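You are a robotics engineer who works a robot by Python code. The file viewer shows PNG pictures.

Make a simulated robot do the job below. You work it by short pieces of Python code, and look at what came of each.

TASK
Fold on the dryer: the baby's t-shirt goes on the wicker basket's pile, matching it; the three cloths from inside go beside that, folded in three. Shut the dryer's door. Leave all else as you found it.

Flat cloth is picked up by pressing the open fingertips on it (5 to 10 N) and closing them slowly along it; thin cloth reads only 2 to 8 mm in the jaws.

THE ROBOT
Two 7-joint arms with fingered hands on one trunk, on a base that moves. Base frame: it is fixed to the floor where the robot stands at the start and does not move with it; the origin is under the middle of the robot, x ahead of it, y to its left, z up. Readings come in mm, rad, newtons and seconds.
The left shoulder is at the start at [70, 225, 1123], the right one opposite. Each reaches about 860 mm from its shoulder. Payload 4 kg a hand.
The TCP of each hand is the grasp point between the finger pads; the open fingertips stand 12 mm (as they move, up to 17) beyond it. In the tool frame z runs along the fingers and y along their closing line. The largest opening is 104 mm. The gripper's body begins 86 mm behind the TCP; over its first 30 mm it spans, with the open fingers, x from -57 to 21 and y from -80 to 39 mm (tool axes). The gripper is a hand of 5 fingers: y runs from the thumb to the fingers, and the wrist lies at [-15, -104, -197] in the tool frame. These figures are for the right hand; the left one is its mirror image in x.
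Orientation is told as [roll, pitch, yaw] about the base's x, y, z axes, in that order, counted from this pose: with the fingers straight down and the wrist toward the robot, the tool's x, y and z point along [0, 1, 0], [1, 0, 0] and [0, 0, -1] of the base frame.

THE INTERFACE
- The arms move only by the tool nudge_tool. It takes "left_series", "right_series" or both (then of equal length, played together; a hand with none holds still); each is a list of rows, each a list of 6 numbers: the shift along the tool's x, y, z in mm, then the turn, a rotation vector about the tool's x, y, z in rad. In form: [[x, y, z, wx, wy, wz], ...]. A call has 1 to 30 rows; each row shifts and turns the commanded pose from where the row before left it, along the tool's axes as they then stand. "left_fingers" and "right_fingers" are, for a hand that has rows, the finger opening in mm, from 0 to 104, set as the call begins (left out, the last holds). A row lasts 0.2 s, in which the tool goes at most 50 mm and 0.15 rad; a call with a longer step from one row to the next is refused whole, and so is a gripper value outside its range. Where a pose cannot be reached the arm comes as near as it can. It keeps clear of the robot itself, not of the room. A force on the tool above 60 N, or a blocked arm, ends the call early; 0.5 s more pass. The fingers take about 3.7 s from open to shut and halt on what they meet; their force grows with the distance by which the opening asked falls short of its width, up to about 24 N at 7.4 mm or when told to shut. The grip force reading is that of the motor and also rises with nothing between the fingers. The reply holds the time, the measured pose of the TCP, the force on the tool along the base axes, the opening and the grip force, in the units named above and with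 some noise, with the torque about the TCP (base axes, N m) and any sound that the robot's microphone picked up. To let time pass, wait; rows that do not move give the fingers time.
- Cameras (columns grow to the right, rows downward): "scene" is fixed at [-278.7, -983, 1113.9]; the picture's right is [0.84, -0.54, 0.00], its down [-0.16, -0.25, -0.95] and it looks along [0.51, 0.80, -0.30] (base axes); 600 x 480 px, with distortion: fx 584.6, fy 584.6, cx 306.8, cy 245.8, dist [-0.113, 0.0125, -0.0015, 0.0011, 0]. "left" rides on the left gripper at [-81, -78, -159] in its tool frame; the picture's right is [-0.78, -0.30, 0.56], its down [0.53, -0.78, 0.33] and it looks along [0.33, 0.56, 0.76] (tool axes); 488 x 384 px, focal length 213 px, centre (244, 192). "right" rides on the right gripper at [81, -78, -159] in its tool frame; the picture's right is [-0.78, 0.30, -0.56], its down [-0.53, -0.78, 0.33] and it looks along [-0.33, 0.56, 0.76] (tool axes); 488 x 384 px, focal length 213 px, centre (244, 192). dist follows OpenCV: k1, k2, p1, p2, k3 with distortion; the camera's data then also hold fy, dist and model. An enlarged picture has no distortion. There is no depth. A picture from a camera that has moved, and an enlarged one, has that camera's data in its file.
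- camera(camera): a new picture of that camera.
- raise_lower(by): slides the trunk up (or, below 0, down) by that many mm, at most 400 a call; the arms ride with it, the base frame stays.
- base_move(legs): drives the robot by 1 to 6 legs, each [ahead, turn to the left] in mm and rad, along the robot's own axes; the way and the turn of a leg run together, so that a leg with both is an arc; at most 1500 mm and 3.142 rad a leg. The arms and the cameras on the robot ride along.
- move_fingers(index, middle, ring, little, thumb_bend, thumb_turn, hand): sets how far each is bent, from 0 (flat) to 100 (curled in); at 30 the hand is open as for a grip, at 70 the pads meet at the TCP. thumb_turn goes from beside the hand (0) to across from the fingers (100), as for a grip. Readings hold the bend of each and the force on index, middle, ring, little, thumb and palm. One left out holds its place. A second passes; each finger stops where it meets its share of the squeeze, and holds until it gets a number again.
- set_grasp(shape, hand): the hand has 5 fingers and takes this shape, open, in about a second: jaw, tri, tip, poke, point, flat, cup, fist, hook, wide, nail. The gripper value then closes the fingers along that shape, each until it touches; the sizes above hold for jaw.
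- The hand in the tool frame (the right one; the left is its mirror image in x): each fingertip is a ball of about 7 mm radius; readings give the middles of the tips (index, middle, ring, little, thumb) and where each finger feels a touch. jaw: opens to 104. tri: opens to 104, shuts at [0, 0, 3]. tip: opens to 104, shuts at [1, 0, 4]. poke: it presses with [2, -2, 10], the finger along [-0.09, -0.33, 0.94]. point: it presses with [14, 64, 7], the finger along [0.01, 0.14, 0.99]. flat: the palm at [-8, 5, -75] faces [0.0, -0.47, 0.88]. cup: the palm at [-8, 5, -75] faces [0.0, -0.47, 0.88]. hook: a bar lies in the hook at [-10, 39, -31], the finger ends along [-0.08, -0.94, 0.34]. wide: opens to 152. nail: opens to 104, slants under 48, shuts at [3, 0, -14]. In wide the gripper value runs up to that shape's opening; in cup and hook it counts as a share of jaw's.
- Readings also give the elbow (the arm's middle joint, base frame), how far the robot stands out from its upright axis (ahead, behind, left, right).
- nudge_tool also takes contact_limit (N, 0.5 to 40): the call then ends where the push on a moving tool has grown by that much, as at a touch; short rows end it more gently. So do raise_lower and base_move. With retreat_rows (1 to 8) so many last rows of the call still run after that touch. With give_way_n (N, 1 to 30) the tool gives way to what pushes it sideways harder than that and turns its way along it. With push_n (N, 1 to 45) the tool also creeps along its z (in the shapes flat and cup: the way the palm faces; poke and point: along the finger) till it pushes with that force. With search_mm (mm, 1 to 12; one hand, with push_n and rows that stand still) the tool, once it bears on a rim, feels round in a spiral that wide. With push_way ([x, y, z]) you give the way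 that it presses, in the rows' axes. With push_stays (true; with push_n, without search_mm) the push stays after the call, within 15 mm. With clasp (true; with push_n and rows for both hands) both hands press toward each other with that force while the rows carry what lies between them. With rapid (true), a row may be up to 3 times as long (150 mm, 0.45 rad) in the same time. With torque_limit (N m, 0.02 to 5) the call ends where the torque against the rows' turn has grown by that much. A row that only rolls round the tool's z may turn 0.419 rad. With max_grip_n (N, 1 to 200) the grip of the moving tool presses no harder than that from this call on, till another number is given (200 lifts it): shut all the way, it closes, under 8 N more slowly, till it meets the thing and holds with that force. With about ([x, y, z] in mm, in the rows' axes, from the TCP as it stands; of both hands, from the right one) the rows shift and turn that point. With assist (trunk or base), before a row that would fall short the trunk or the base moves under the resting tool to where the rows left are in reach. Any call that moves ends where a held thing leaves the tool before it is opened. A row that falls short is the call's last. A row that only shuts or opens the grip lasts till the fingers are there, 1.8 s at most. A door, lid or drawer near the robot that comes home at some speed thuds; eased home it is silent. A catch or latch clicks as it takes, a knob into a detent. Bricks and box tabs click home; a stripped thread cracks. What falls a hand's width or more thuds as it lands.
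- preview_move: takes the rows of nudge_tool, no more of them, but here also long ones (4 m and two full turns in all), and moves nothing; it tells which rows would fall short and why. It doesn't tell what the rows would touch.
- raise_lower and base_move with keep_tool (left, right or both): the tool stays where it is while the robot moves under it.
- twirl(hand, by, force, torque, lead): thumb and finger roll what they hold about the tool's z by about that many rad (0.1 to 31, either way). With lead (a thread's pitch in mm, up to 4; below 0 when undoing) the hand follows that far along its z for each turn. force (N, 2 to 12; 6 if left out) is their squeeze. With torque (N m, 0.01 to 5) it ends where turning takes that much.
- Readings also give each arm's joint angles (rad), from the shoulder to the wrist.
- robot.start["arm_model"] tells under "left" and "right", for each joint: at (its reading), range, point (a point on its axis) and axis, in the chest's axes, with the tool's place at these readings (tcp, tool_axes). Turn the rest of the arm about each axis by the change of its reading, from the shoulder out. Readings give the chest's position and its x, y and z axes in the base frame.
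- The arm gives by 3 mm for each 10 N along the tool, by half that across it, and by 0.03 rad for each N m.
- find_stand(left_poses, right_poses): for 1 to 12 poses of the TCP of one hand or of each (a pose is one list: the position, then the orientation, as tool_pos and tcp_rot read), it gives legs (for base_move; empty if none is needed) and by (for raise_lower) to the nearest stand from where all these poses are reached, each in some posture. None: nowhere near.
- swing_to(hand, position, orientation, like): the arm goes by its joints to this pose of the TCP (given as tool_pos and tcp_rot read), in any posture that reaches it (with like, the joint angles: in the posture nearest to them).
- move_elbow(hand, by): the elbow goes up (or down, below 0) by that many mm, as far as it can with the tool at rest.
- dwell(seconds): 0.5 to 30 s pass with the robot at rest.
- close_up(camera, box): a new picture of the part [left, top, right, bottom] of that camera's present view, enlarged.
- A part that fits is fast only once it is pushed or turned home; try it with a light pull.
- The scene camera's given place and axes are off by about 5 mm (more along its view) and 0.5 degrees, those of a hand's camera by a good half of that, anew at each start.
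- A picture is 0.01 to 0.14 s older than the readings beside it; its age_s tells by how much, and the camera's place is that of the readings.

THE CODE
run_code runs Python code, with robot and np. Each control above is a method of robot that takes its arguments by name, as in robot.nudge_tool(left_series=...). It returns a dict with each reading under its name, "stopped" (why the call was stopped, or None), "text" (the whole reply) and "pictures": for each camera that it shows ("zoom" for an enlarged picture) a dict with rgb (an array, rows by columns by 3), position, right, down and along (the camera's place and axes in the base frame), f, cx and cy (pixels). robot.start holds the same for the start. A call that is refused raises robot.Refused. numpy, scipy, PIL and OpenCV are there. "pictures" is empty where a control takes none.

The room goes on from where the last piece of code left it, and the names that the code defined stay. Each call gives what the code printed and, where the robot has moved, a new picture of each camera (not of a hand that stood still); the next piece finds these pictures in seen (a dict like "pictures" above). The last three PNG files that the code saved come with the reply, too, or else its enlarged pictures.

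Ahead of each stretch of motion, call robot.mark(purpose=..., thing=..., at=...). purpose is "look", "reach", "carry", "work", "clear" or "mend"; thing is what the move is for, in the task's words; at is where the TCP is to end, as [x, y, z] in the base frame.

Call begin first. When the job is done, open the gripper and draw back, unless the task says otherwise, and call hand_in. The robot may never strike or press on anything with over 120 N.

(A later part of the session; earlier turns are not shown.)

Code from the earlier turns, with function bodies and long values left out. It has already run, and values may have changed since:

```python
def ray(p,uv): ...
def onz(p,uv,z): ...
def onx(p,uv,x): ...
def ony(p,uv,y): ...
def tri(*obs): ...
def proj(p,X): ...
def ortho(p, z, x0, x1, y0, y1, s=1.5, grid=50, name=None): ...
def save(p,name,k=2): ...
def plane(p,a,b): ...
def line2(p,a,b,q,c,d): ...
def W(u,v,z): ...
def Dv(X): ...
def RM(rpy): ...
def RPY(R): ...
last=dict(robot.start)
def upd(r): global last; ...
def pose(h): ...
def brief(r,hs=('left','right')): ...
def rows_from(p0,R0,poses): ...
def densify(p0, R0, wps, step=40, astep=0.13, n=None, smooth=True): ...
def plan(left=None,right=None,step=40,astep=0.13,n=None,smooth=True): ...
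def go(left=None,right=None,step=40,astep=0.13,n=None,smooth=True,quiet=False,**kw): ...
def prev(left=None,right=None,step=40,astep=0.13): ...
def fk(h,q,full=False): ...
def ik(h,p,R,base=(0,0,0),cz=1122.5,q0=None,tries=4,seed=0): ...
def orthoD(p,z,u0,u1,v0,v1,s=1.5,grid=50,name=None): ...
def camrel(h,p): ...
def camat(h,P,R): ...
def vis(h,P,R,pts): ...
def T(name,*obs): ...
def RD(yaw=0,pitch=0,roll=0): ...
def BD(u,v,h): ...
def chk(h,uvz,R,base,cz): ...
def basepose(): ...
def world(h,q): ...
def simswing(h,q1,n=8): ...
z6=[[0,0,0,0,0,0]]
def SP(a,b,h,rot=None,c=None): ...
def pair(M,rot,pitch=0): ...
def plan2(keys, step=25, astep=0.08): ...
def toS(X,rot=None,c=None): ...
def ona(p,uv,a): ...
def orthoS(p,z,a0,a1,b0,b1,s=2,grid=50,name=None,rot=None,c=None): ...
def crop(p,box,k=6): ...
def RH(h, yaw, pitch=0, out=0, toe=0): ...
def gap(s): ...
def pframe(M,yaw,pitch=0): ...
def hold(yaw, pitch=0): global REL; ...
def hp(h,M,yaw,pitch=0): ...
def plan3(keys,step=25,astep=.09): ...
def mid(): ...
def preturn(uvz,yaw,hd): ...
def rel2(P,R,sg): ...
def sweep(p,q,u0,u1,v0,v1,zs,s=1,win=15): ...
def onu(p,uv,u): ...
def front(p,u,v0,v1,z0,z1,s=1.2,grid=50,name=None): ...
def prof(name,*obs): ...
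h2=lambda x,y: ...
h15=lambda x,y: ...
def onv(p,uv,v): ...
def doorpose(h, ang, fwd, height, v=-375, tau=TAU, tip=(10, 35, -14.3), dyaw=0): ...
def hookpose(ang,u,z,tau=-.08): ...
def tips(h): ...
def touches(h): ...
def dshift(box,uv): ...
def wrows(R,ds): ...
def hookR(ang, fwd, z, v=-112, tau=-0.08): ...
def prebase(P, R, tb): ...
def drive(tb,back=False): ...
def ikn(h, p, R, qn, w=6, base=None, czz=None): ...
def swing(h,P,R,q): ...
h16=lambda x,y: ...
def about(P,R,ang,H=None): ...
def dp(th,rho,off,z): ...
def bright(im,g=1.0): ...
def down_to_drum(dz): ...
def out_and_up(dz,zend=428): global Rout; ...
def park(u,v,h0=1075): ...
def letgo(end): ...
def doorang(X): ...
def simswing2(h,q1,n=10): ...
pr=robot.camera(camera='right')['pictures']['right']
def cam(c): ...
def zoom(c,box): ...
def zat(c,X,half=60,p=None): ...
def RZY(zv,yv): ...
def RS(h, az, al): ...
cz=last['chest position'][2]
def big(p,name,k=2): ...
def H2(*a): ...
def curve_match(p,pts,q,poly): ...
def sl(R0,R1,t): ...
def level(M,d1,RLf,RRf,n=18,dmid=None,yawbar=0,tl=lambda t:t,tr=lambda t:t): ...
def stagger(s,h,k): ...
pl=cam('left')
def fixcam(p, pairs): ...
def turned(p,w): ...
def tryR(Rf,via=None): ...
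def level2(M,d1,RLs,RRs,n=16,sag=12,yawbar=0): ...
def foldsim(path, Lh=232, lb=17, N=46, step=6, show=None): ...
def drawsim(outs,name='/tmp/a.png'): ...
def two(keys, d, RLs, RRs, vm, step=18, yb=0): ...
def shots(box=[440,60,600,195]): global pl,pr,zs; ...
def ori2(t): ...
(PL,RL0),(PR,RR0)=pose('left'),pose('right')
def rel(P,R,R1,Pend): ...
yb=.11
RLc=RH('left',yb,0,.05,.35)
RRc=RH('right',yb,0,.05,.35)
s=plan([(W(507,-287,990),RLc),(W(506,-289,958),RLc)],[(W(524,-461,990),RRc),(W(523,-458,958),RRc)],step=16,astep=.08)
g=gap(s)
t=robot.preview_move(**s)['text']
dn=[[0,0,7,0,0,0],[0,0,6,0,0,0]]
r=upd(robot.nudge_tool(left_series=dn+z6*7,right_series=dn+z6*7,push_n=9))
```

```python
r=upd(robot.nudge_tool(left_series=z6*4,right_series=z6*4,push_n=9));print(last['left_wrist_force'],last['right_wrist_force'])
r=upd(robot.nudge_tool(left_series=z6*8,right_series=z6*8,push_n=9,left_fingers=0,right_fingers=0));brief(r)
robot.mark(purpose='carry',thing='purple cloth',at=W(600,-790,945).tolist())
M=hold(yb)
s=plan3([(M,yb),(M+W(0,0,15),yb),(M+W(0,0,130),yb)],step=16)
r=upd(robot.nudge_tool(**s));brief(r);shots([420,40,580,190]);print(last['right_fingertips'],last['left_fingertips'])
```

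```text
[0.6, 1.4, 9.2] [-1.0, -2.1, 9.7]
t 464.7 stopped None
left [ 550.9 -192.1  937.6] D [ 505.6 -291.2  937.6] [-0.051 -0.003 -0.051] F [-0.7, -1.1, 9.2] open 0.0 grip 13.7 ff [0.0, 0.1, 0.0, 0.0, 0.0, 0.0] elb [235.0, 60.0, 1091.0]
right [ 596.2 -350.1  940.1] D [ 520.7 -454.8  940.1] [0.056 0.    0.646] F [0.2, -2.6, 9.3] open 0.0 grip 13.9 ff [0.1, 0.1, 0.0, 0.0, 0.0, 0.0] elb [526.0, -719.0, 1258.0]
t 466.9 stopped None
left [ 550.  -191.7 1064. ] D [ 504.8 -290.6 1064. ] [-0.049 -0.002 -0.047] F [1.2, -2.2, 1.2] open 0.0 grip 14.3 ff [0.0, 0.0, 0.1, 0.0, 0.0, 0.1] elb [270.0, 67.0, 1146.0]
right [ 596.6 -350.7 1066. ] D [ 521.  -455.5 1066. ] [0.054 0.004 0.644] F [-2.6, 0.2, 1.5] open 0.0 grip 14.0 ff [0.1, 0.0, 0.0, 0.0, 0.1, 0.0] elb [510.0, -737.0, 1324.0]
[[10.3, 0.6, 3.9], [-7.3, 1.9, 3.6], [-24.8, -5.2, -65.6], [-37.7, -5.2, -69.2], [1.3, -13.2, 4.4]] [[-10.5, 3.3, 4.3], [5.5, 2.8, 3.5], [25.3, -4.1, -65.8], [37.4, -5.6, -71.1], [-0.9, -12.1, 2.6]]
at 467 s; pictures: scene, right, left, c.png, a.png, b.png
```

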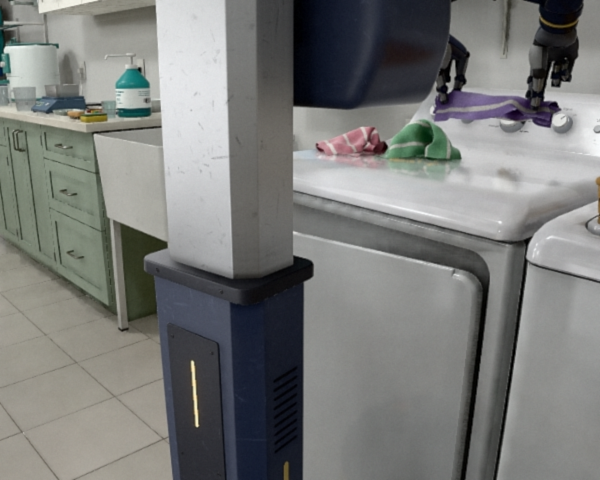

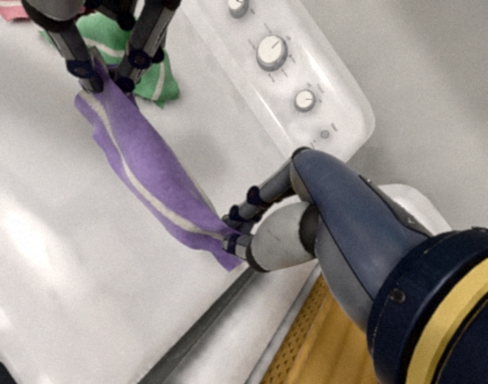

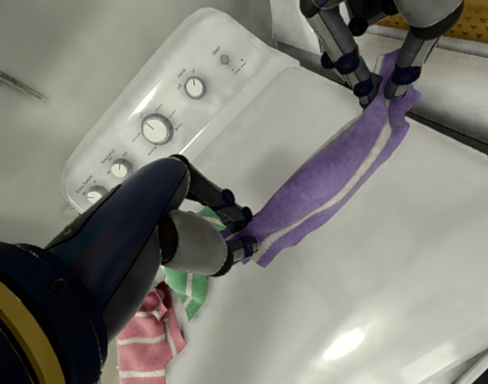

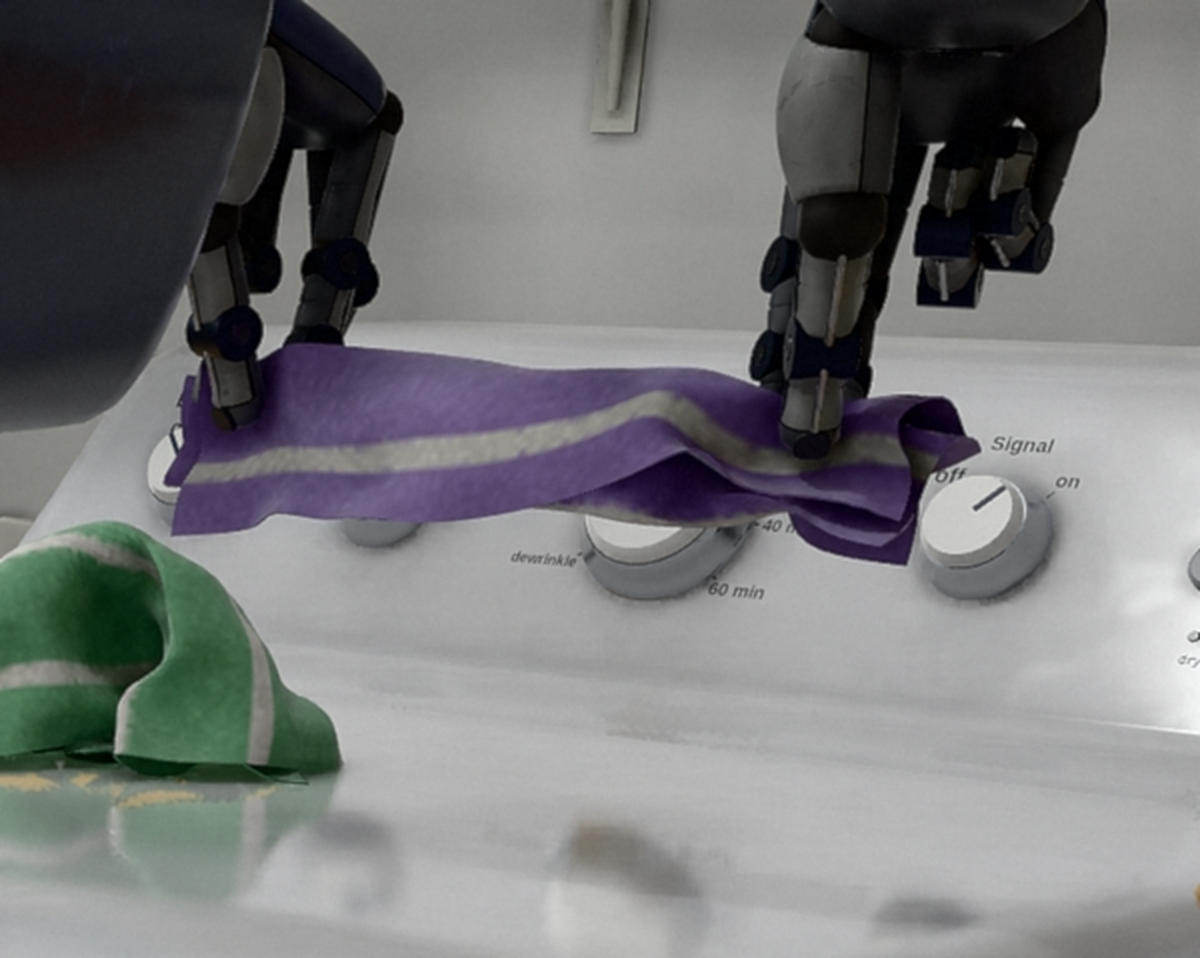

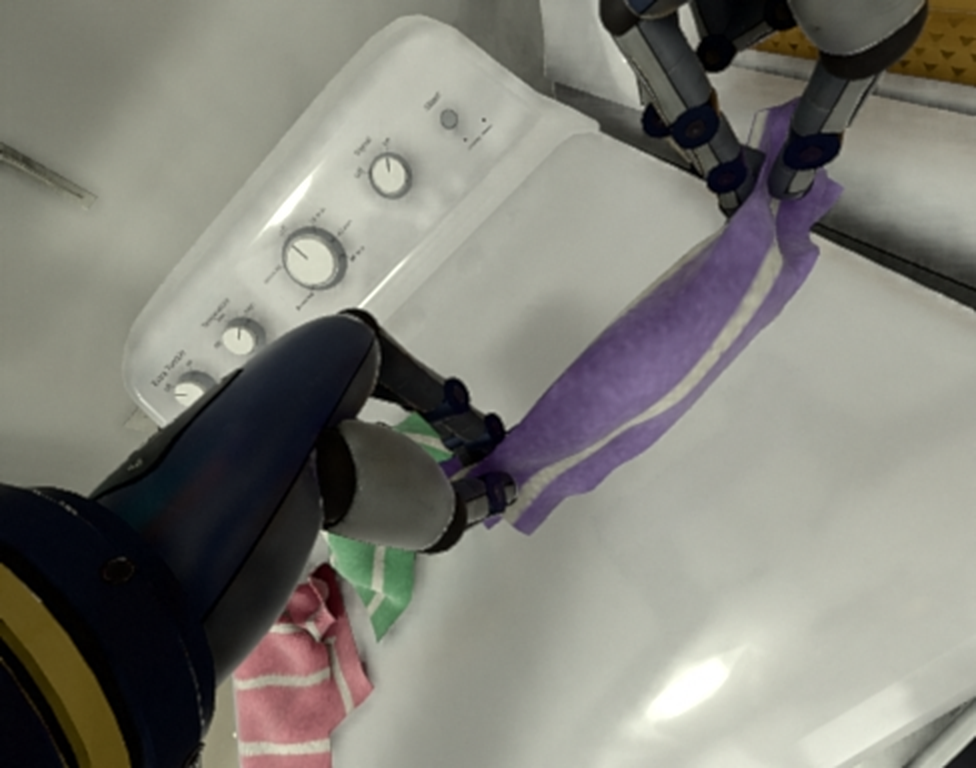

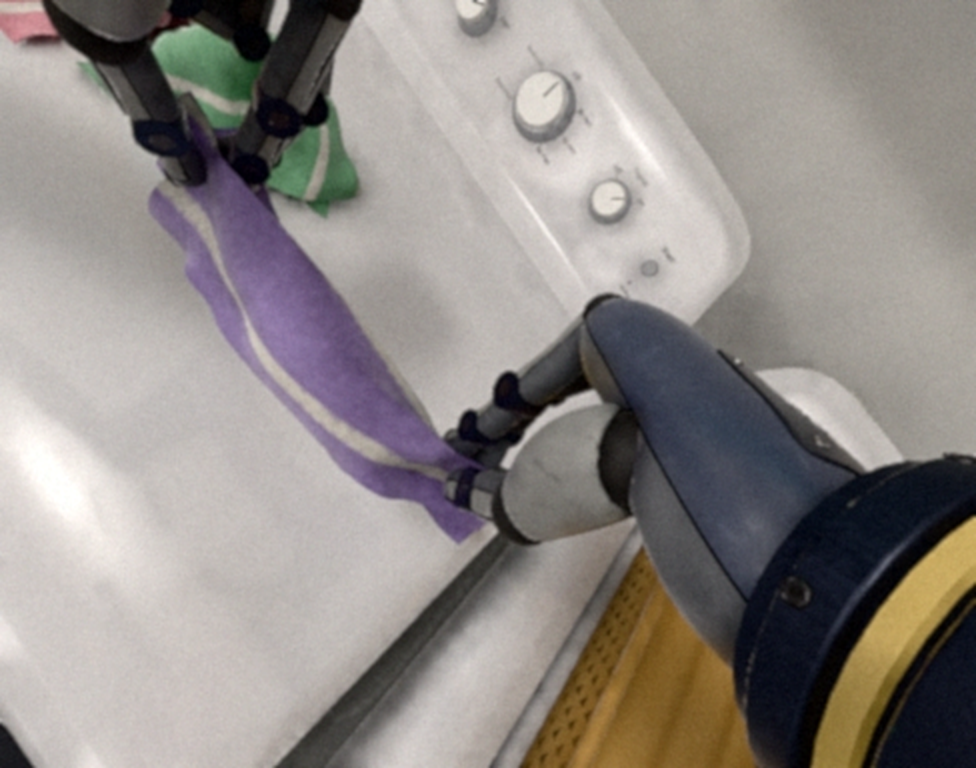

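```python
print(basepose())
bu,bv,bh=basepose()
for hd in(-.4,-.5,-.6):
    for h in('left','right'):
        for zz in(1070,942):
            P,R=hp(h,W(595,-791,zz),-.03)
            q,e,m,el=ik(h,P,R,BD(bu,bv,hd),cz,q0=last[h+'_joint angles'],tries=1);print(hd,h,zz,round(e,1),round(m,2),q.round(2),Dv(el).round())
```

```text
[   1.194 -411.089    0.159]
-0.4 left 1070 0.0 0.53 [ 1.55  0.13 -1.52  1.22  0.96 -1.29  1.2 ] [ 465. -340. 1254.]
-0.4 left 942 0.0 0.49 [ 1.24  0.09 -1.42  1.13  0.65 -1.2   1.18] [ 446. -344. 1154.]
-0.4 right 1070 0.1 0.86 [ 1.54  0.53 -1.46  0.89  1.79 -1.05 -0.41] [ 192. -898. 1251.]
-0.4 right 942 0.0 0.75 [ 1.29  0.47 -1.36  0.79  1.71 -0.9  -0.55] [ 196. -881. 1179.]
-0.5 left 1070 0.0 0.68 [ 1.56  0.28 -1.54  1.35  0.96 -1.32  1.27] [ 488. -337. 1257.]
-0.5 left 942 0.0 0.65 [ 1.22  0.25 -1.4   1.27  0.64 -1.25  1.24] [ 469. -339. 1151.]
-0.5 right 1070 0.0 0.64 [ 1.48  0.3  -1.25  0.68  1.64 -1.14 -0.51] [ 198. -865. 1237.]
-0.5 right 942 0.0 0.49 [ 1.26  0.21 -1.07  0.53  1.49 -1.01 -0.69] [ 205. -838. 1168.]
-0.6 left 1070 0.0 0.66 [ 1.58  0.44 -1.56  1.47  0.96 -1.35  1.33] [ 509. -336. 1260.]
-0.6 left 942 0.0 0.73 [ 1.21  0.41 -1.39  1.4   0.63 -1.28  1.31] [ 490. -337. 1152.]
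-0.6 right 1070 0.1 0.23 [ 1.51 -0.02 -1.    0.26  1.46 -1.19 -0.73] [ 217. -804. 1251.]
-0.6 right 942 8.0 0.09 [ 1.36 -0.06 -1.24  0.13  1.75 -0.98 -0.92] [ 220. -786. 1197.]
at 467 s; pictures: none, as the robot has not moved
```

```python
bp=basepose();hd=-.38
Mp,yp=preturn((595,-791,1075),-.03,hd);print(Dv(Mp),yp)
s=plan3([(mid(),yb),(Mp,yp)],step=25,astep=.07);t=robot.preview_move(**s)['text'];print(t[:200])
if t.startswith('every'):
    r=upd(robot.nudge_tool(**s));brief(r)
    r=upd(robot.base_move(legs=[[0,float(hd-bp[2])]]));brief(r);print(basepose())
    pl=cam('left');pr=cam('right')
    orthoD(pl,990,440,800,-1000,-600,s=2,grid=50,name='/tmp/a.png');orthoD(pr,990,440,800,-1000,-600,s=2,grid=50,name='/tmp/b.png')
```

```text
[ 705.812 -432.35  1075.   ] 0.5089999999999999
every row is in reach
left fingertips at the last pose, as now bent (base frame): [[728.0, -238.0, 1070.0], [723.0, -223.0, 1070.0], [709.0, -205.0, 1138.0], [703.0, -194.0, 1143.0], [711.0, -235.0, 1
t 469.6 stopped None
left [ 722.8 -230.2 1073.8] D [ 667.4 -360.6 1073.8] [-0.047 -0.003  0.339] F [1.1, 0.1, 1.7] open 0.0 grip 13.5 ff [0.0, 0.0, 0.0, 0.0, 0.0, 0.1] elb [374.0, -67.0, 1186.0]
right [ 825.6 -356.5 1076.2] D [ 744.9 -503.8 1076.2] [0.056 0.    1.044] F [-1.9, -1.4, 0.3] open 0.0 grip 14.4 ff [0.1, 0.0, 0.0, 0.0, 0.1, 0.0] elb [546.0, -644.0, 1276.0]
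t 471.7 stopped None
left [ 723.3 -579.8 1072.7] D [ 602.9 -704.2 1072.7] [-0.049 -0.004 -0.192] F [-0.7, 0.7, 0.6] open 0.0 grip 13.7 ff [0.1, 0.1, 0.1, 0.0, 0.0, 0.0] elb [504.0, -262.0, 1185.0]
right [ 748.  -740.7 1075.1] D [ 597.3 -866.8 1075.1] [0.056 0.    0.511] F [-1.8, 0.1, 0.1] open 0.0 grip 14.1 ff [0.0, 0.0, 0.0, 0.1, 0.0, 0.0] elb [360.0, -849.0, 1275.0]
[   2.461 -410.311   -0.367]
at 472 s; pictures: scene, right, left, a.png, b.png
```

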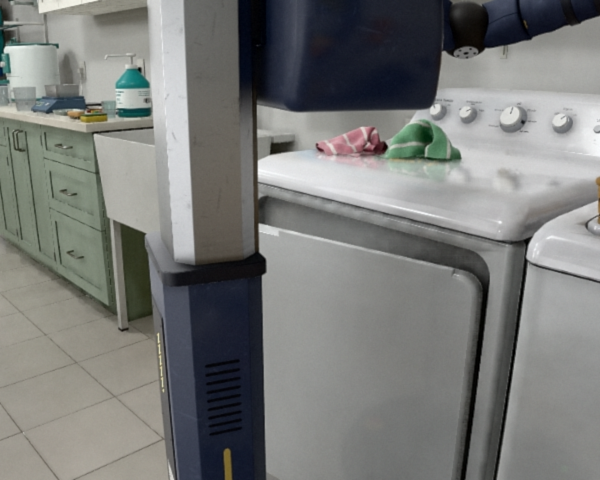

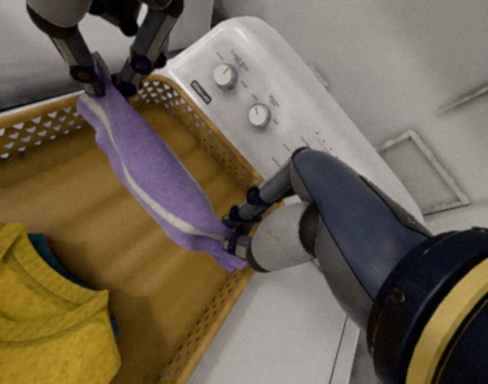

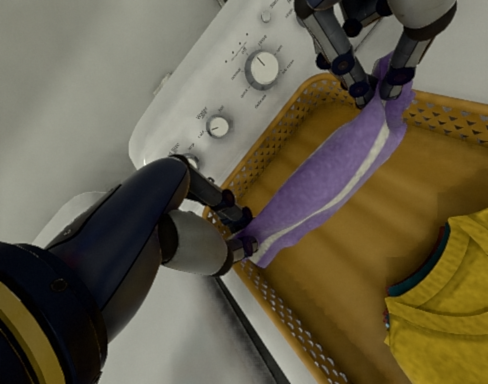

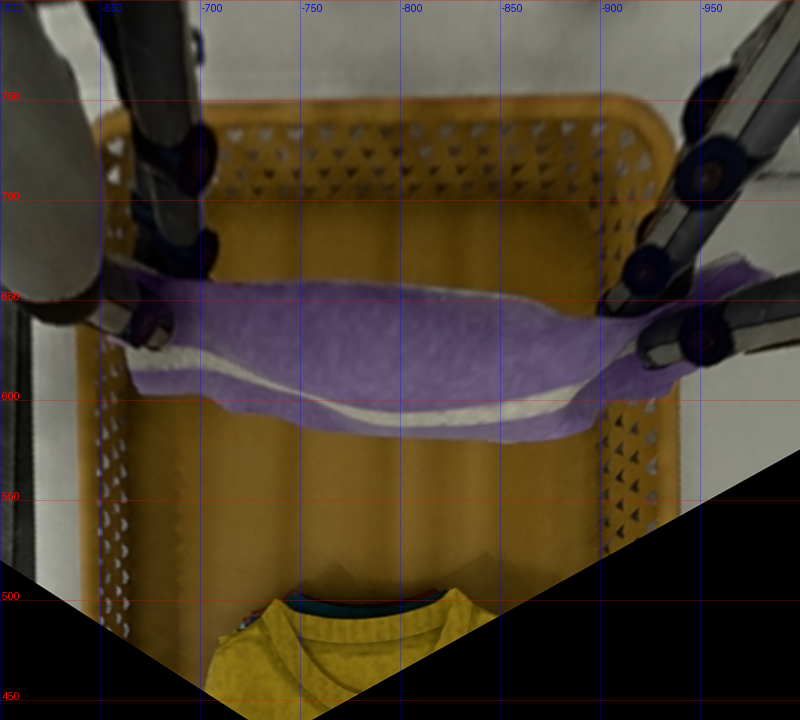

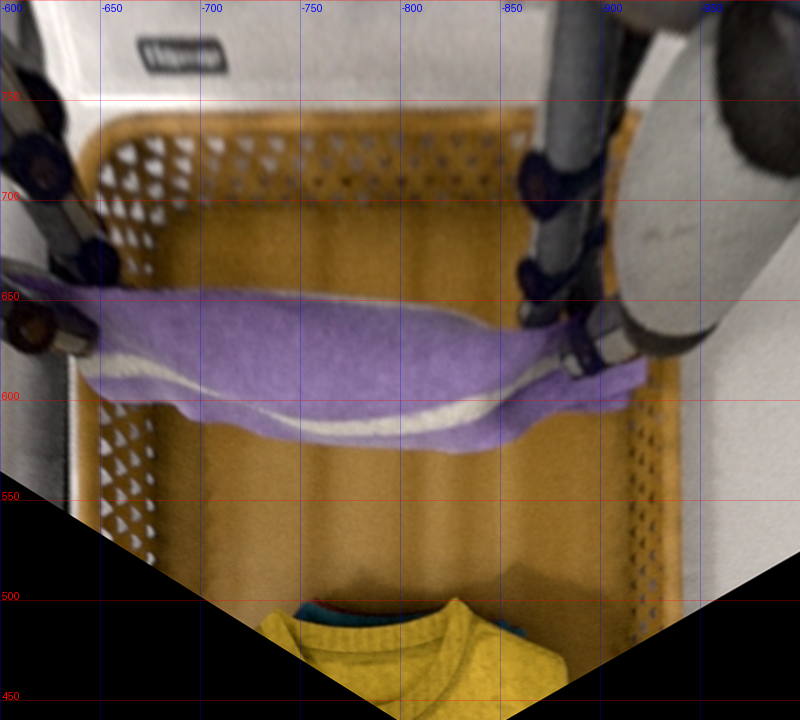

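```python
y0=yp+basepose()[2]-bp[2];print(y0)
s=plan3([(mid(),y0),(W(590,-788,1020),.0),(W(590,-788,960),.0)],step=18);t=robot.preview_move(**s)['text'];print(t[:100])
if t.startswith('every'):
    r=upd(robot.nudge_tool(**s));brief(r)
    big(cam('left'),'/tmp/a.png');big(cam('right'),'/tmp/b.png')
```

```text
-0.01700000000000007
every row is in reach
left fingertips at the last pose, as now bent (base frame): [[713.0, -593.0, 9
t 476.5 stopped None
left [ 711.1 -584.   959.8] D [ 590.1 -706.   959.8] [-0.047 -0.005 -0.161] F [0.5, -0.2, 1.7] open 0.0 grip 14.0 ff [0.0, 0.1, 0.1, 0.0, 0.0, 0.1] elb [486.0, -260.0, 1128.0]
right [ 739.5 -746.2  961.2] D [ 587.9 -870.7  961.2] [0.058 0.002 0.537] F [-1.5, 0.8, -0.4] open 0.0 grip 13.9 ff [0.0, 0.0, 0.1, 0.0, 0.1, 0.0] elb [359.0, -847.0, 1217.0]
at 476 s; pictures: scene, right, left, a.png, b.png
```

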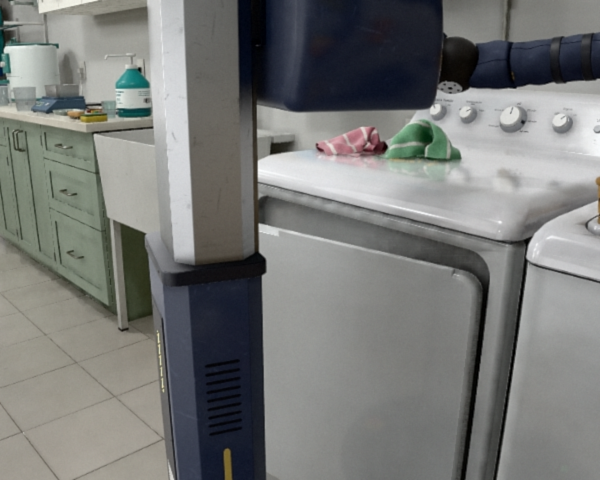

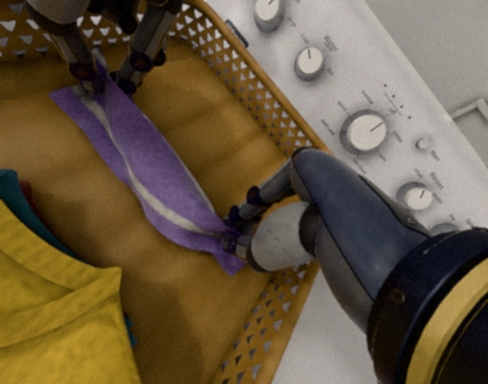

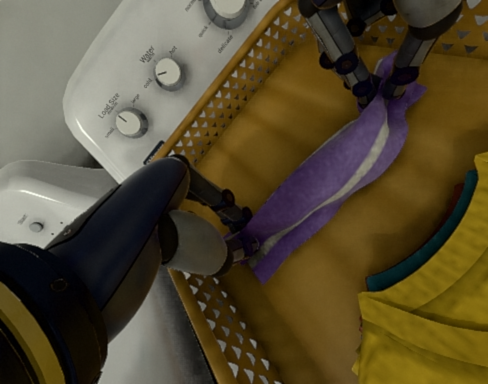

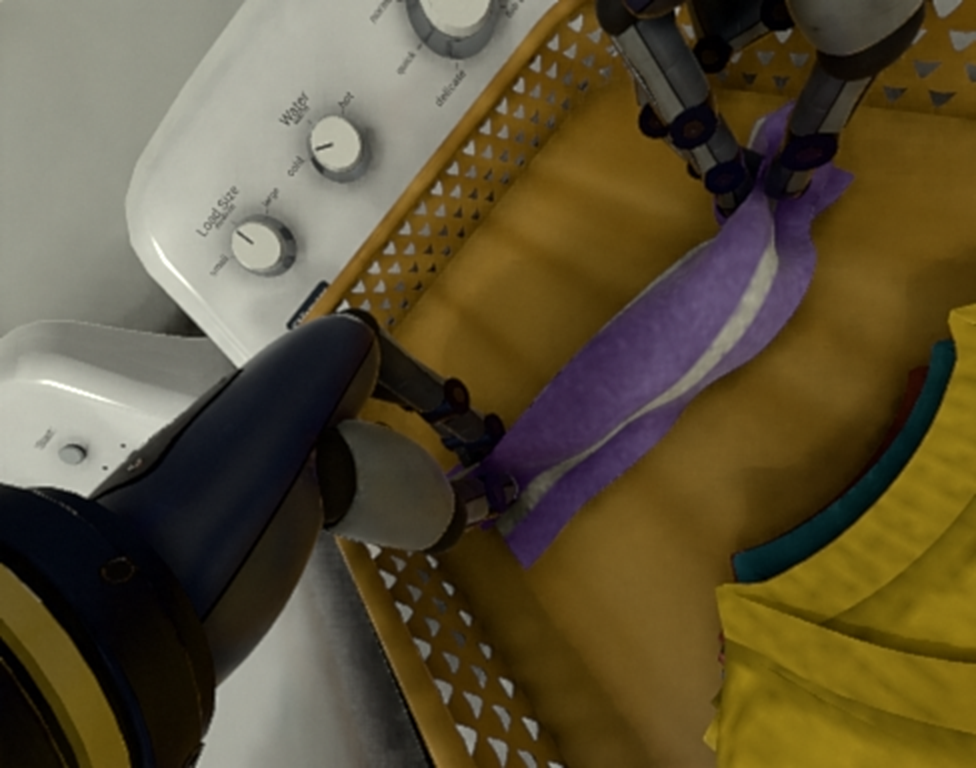

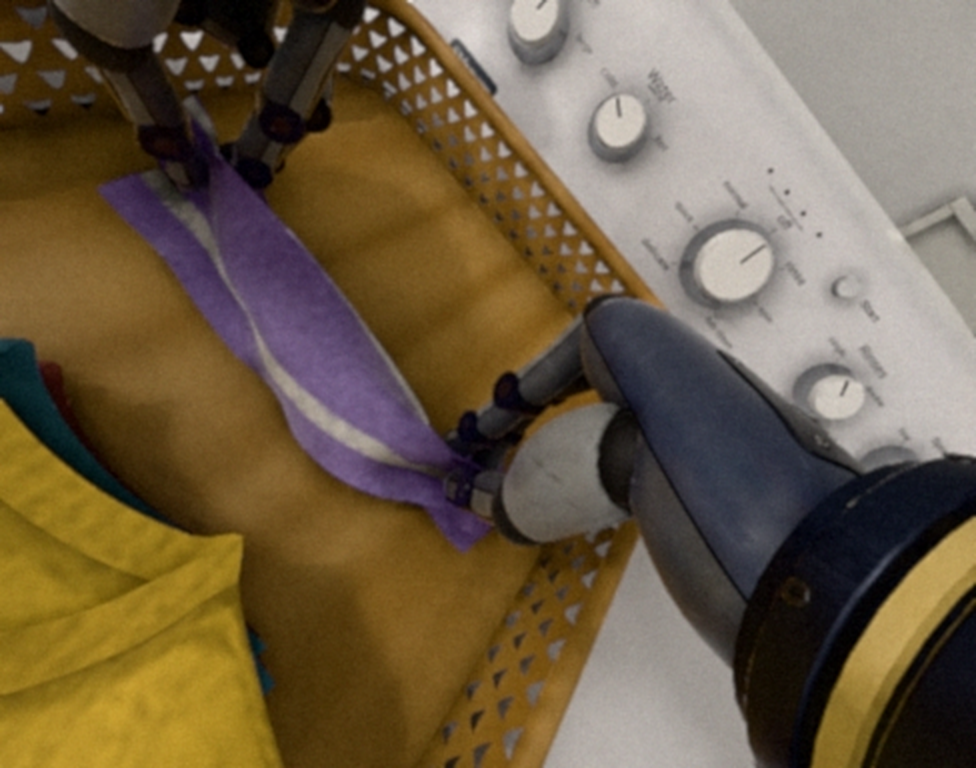

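```python
r=upd(robot.nudge_tool(left_series=z6*8,right_series=z6*8,push_n=5));brief(r)
big(cam('left'),'/tmp/a.png');big(cam('right'),'/tmp/b.png')
```

```text
t 478.4 stopped None
left [ 710.8 -584.   956.2] D [ 589.8 -706.   956.2] [-0.049 -0.005 -0.161] F [-1.5, 0.6, 4.5] open 0.0 grip 13.6 ff [0.0, 0.1, 0.0, 0.0, 0.1, 0.0] elb [486.0, -260.0, 1126.0]
right [ 738.8 -744.7  951.2] D [ 587.5 -869.1  951.2] [0.056 0.    0.537] F [-2.1, 0.1, 2.6] open 0.0 grip 13.9 ff [0.0, 0.0, 0.0, 0.0, 0.1, 0.0] elb [360.0, -845.0, 1211.0]
at 478 s; pictures: scene, right, left, a.png, b.png
```

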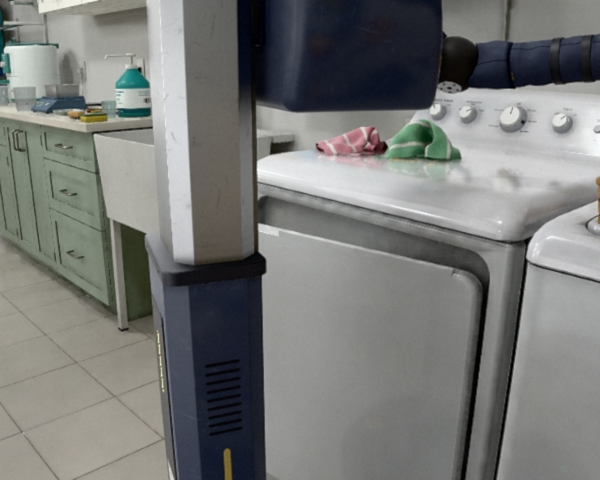

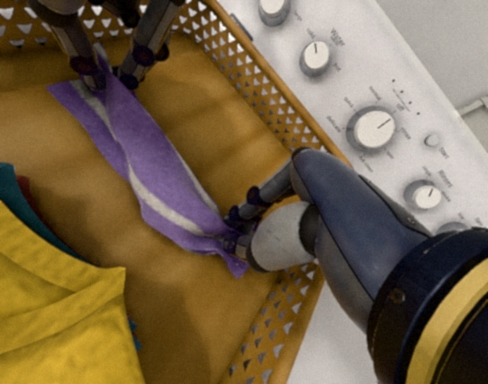

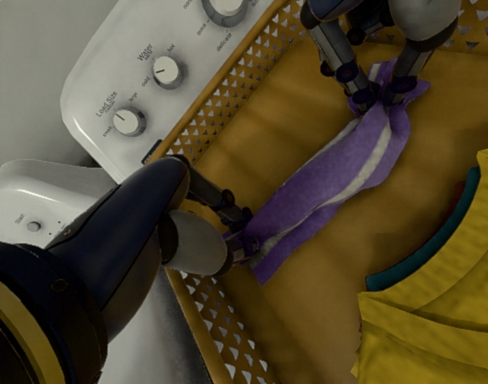

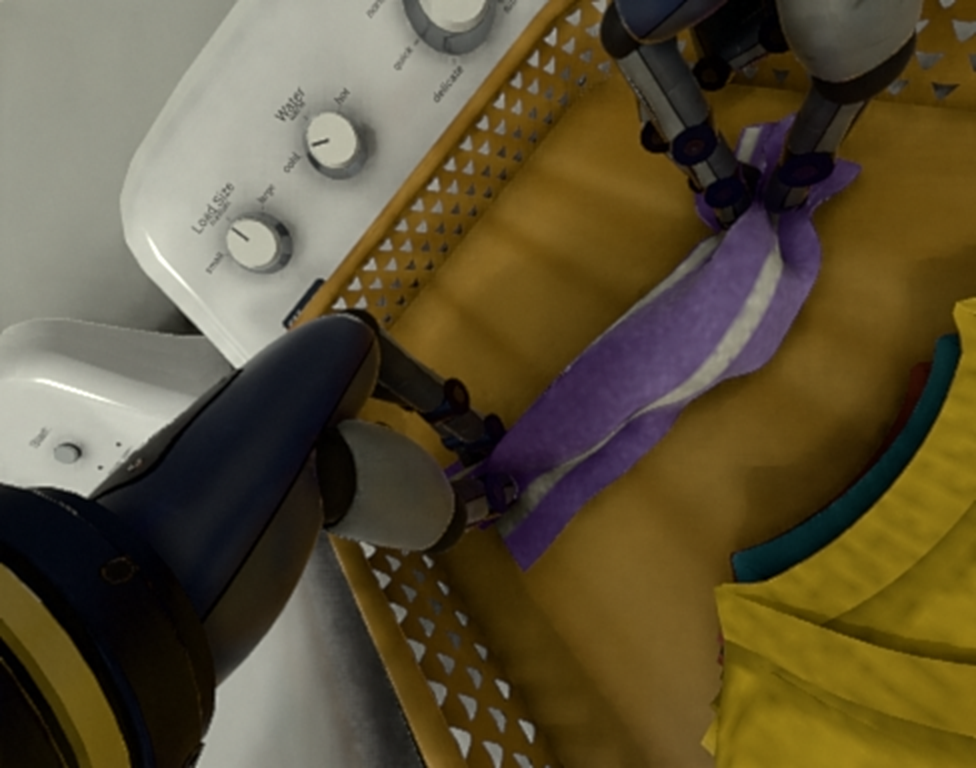

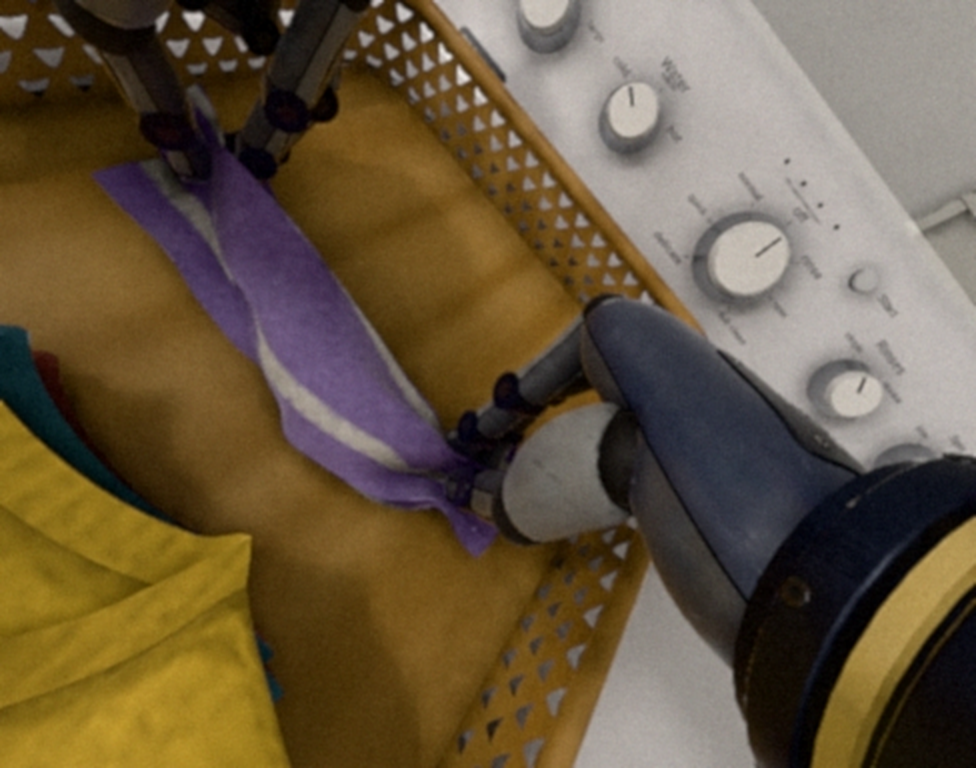

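```python
robot.mark(purpose='clear',thing='purple cloth',at=W(590,-788,1070).tolist())
r=upd(robot.nudge_tool(left_series=[[0,0,4,0,0,0],[0,0,3,0,0,0]]+z6*7,right_series=[[0,0,1,0,0,0],[0,0,1,0,0,0]]+z6*7,left_fingers=44,right_fingers=44));brief(r)
M=hold(0.);s=plan3([(M,0),(M+W(0,0,20),0),(W(590,-788,1075),0)],step=18);r=upd(robot.nudge_tool(**s));brief(r)
pl=cam('left');pr=cam('right')
orthoD(pl,945,480,700,-950,-630,s=3,grid=20,name='/tmp/a.png');orthoD(pr,945,480,700,-950,-630,s=3,grid=20,name='/tmp/b.png');
```

```text
t 480.3 stopped None
left [ 711.1 -584.1  948.1] D [ 590.1 -706.1  948.1] [-0.049 -0.005 -0.162] F [0.0, -0.7, 2.7] open 44.5 grip 0.0 ff [0.0, 0.0, 0.1, 0.0, 0.1, 0.0] elb [484.0, -260.0, 1123.0]
right [ 739.3 -745.6  948.2] D [ 587.8 -870.   948.2] [0.058 0.002 0.537] F [-1.1, -1.3, 0.9] open 43.9 grip 0.0 ff [0.1, 0.0, 0.1, 0.1, 0.0, 0.0] elb [360.0, -845.0, 1210.0]
t 482.4 stopped None
left [ 712.1 -584.1 1074.6] D [ 591.1 -706.3 1074.6] [-0.049 -0.005 -0.161] F [1.5, 0.4, -0.3] open 44.5 grip 0.0 ff [0.0, 0.1, 0.1, 0.0, 0.1, 0.0] elb [503.0, -266.0, 1183.0]
right [ 739.  -745.4 1075.3] D [ 587.5 -869.8 1075.3] [0.058 0.002 0.537] F [-1.2, -2.8, 0.5] open 43.9 grip 0.1 ff [0.1, 0.0, 0.0, 0.1, 0.0, 0.0] elb [354.0, -856.1, 1273.0]
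at 482 s; pictures: scene, right, left, a.png, b.png
```

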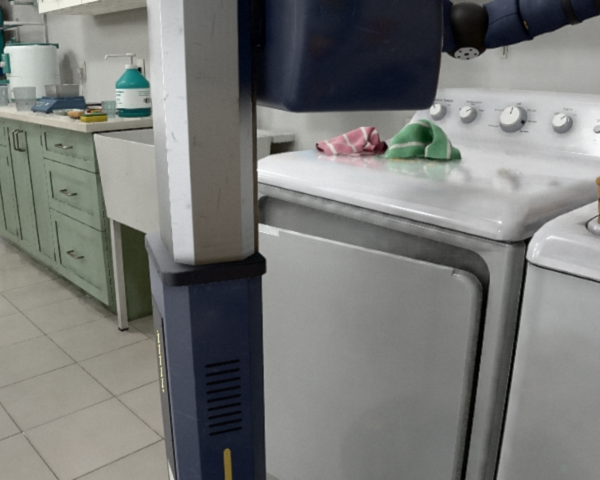

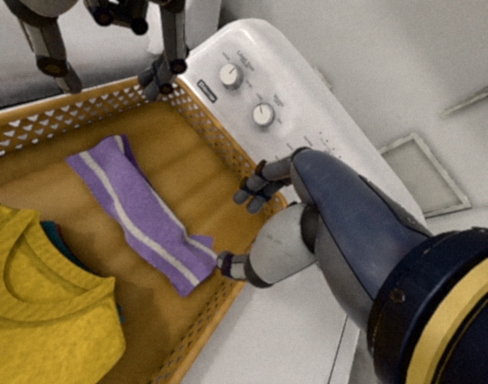

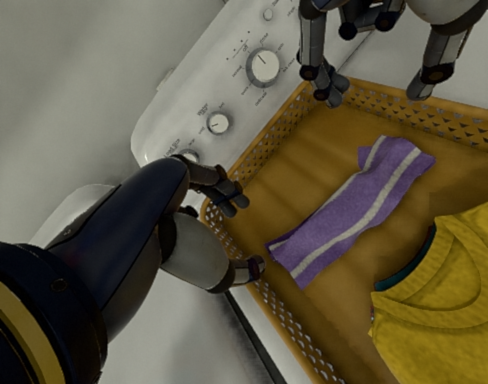

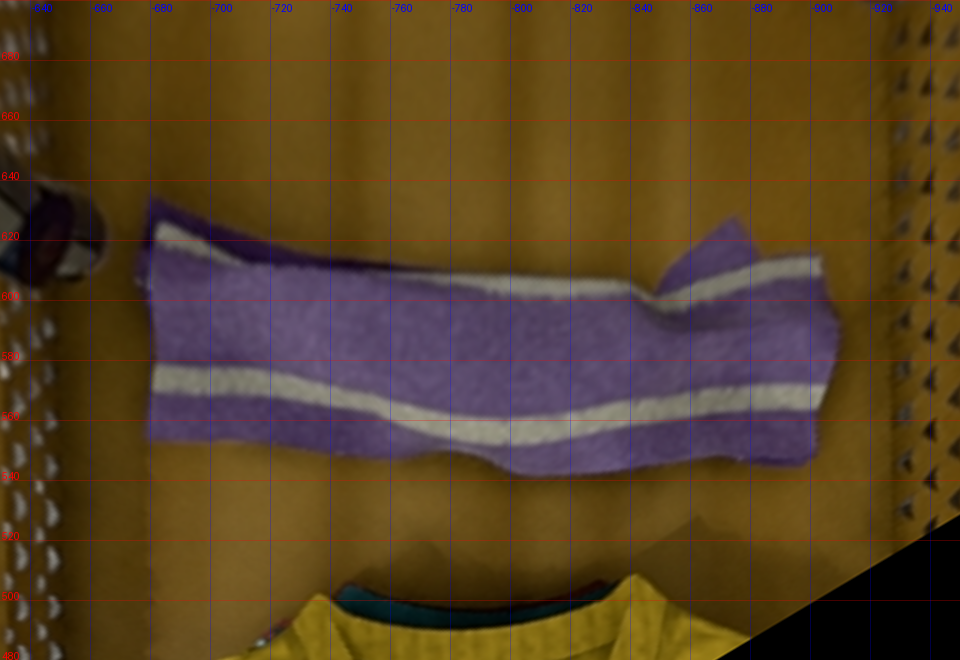

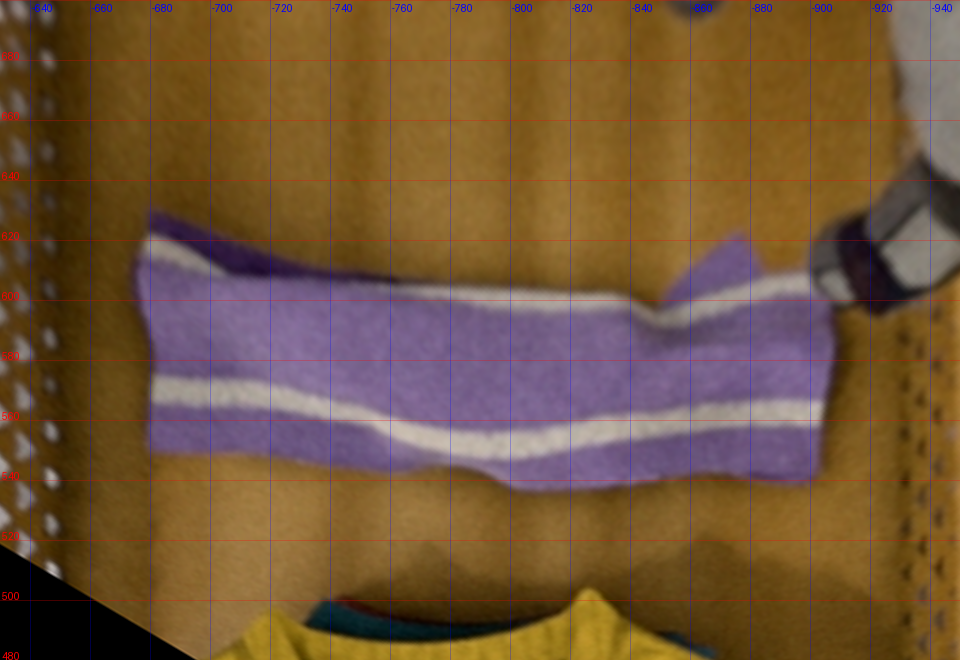

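```python
zl=zoom('left',[250,115,450,300]);zr=zoom('right',[50,120,240,305]);big(zl,'/tmp/a.png');big(zr,'/tmp/b.png')
Hh,sc=sweep(zl,zr,520,650,-930,-660,list(range(920,975,2)),s=1,win=25)
print(Hh.shape)
for uu in(615,605,595,580,565,555,545,530): print(uu,[int(Hh[650-uu,-660-vv]) for vv in range(-685,-910,-20)])
```

```text
(130, 270)
615 [958, 974, 974, 974, 974, 974, 964, 974, 960, 920, 920, 956]
605 [956, 974, 974, 974, 974, 974, 974, 974, 968, 920, 920, 956]
595 [952, 974, 974, 974, 974, 974, 974, 974, 920, 920, 920, 946]
580 [944, 948, 974, 974, 966, 940, 920, 920, 920, 920, 944, 944]
565 [942, 948, 974, 974, 974, 974, 920, 920, 920, 920, 942, 940]
555 [942, 948, 974, 974, 974, 974, 920, 920, 920, 920, 942, 940]
545 [942, 948, 974, 974, 974, 974, 966, 928, 920, 920, 974, 940]
530 [956, 920, 974, 926, 920, 974, 972, 920, 920, 920, 920, 920]
at 482 s; pictures: a.png, b.png
```

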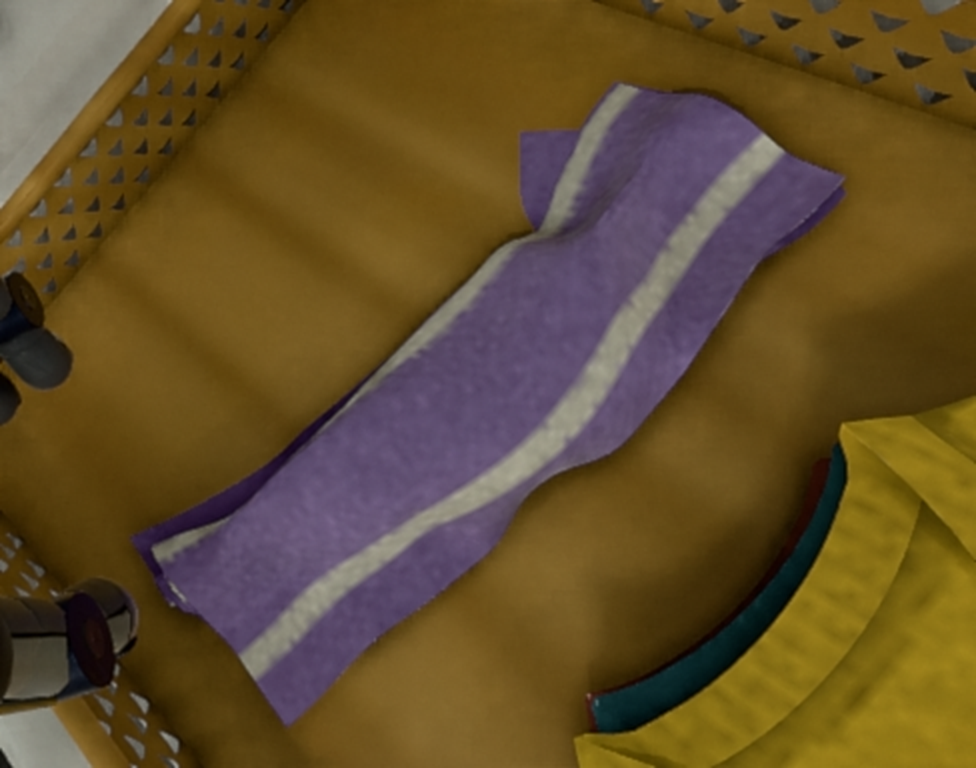

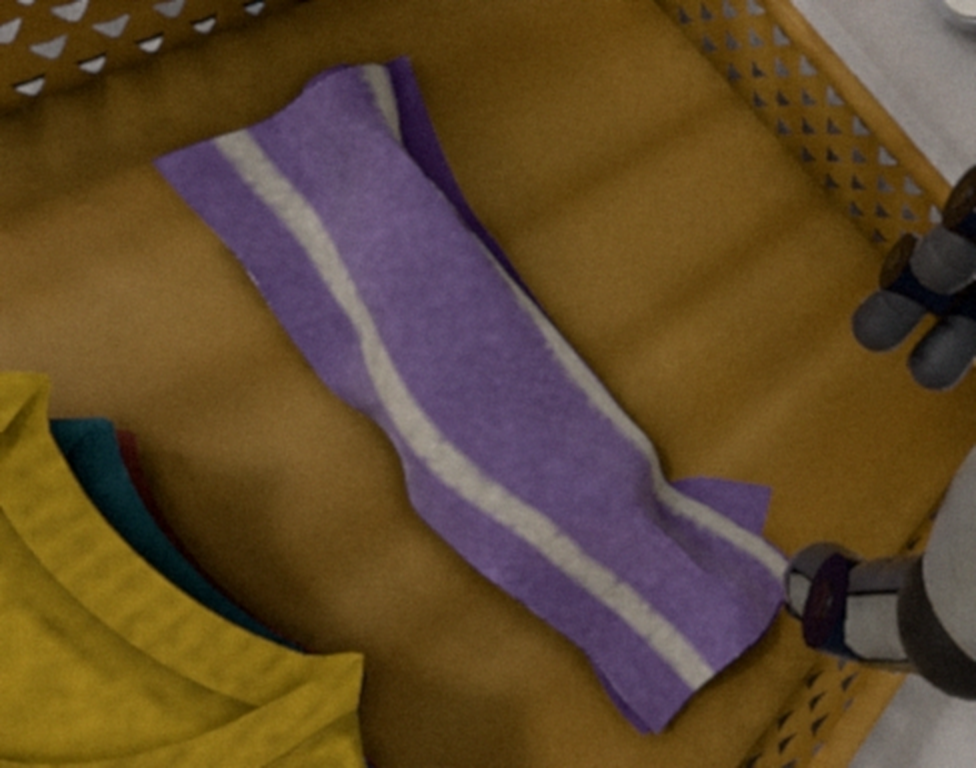

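```python
for nm,a,c in[('near L',(288,724),(156,160)),('far L bottom',(134,540),(408,57)),('far L stripe',(153,548),(387,66)),('peep',(521,133),(771,488)),('near R',(845,177),(657,733)),('s1 R',(783,151),(694,692)),('dent',(535,233),(670,487)),('near dent',(553,477),(372,417))]:
    T(nm,(zl,H2(*a)),(zr,H2(*c)))
```

```text
near L D [ 552.7 -679.   942.4] [1.2, 1.2]
far L bottom D [ 632.8 -679.9  941.9] [0.3, 0.3]
far L stripe D [ 619.6 -685.9  953.9] [0.6, 0.6]
peep D [ 631.  -879.3  932.1] [1.9, 1.9]
near R D [ 545.8 -904.8  938.8] [2.3, 2.3]
s1 R D [ 562.4 -905.8  937.4] [2.7, 2.7]
dent D [ 605.8 -853.3  924.9] [1.9, 1.9]
near dent D [ 540.  -782.5  979.8] [1.2, 1.2]
at 482 s; pictures: none, as the robot has not moved
```

```python
robot.mark(purpose='work',thing='purple cloth',at=W(577,-795,946).tolist())
Rp=RH('right',0.05,0,0,0)
wl=[(W(585,-600,1110),RH('left',-.35,-.05,.05)),(W(575,-520,1120),RH('left',-.45,-.1,.05))]
wr=[(W(582,-830,1040),RH('right',.2,0,0,0)),(W(577,-797,985),Rp),(W(577,-795,952),Rp)]
s=plan(wl,wr,step=22);g=gap(s);t=robot.preview_move(**s)['text'];print(g,t[:60])
if t.startswith('every') and g.min()>10:
    r=upd(robot.nudge_tool(**s,right_fingers=36));brief(r)
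    r=upd(robot.nudge_tool(right_series=[[0,0,3,0,0,0]]*2+z6*4,push_n=7));brief(r,['right'])
    pl=cam('left');big(cam('right'),'/tmp/b.png')
```

```text
[ 17.  24.  35.  52.  71.  92. 115. 144. 168.] every row is in reach
left fingertips at the last pose, as n
t 484.7 stopped None
left [ 661.7 -403.5 1120.4] D [ 575.1 -519.5 1120.4] [-0.052 -0.1   -0.264] F [0.2, 0.9, 1.0] open 44.5 grip 0.1 ff [0.1, 0.0, 0.1, 0.0, 0.0, 0.0] elb [483.0, -78.0, 1165.0]
right [ 715.3 -673.7  951.5] D [ 577.6 -794.9  951.5] [ 0.    -0.002  0.239] F [-1.5, -2.4, 2.4] open 34.8 grip 0.1 ff [0.0, 0.1, 0.1, 0.0, 0.0, 0.0] elb [360.0, -850.0, 1257.0]
t 486.1 stopped None
right [ 714.9 -673.1  945.8] D [ 577.3 -794.3  945.8] [ 0.    -0.002  0.239] F [-2.6, -0.3, 7.3] open 35.4 grip 0.1 ff [0.0, 0.0, 0.0, 0.0, 0.0, 0.1] elb [361.0, -849.0, 1253.0]
at 486 s; pictures: scene, right, left, b.png
```

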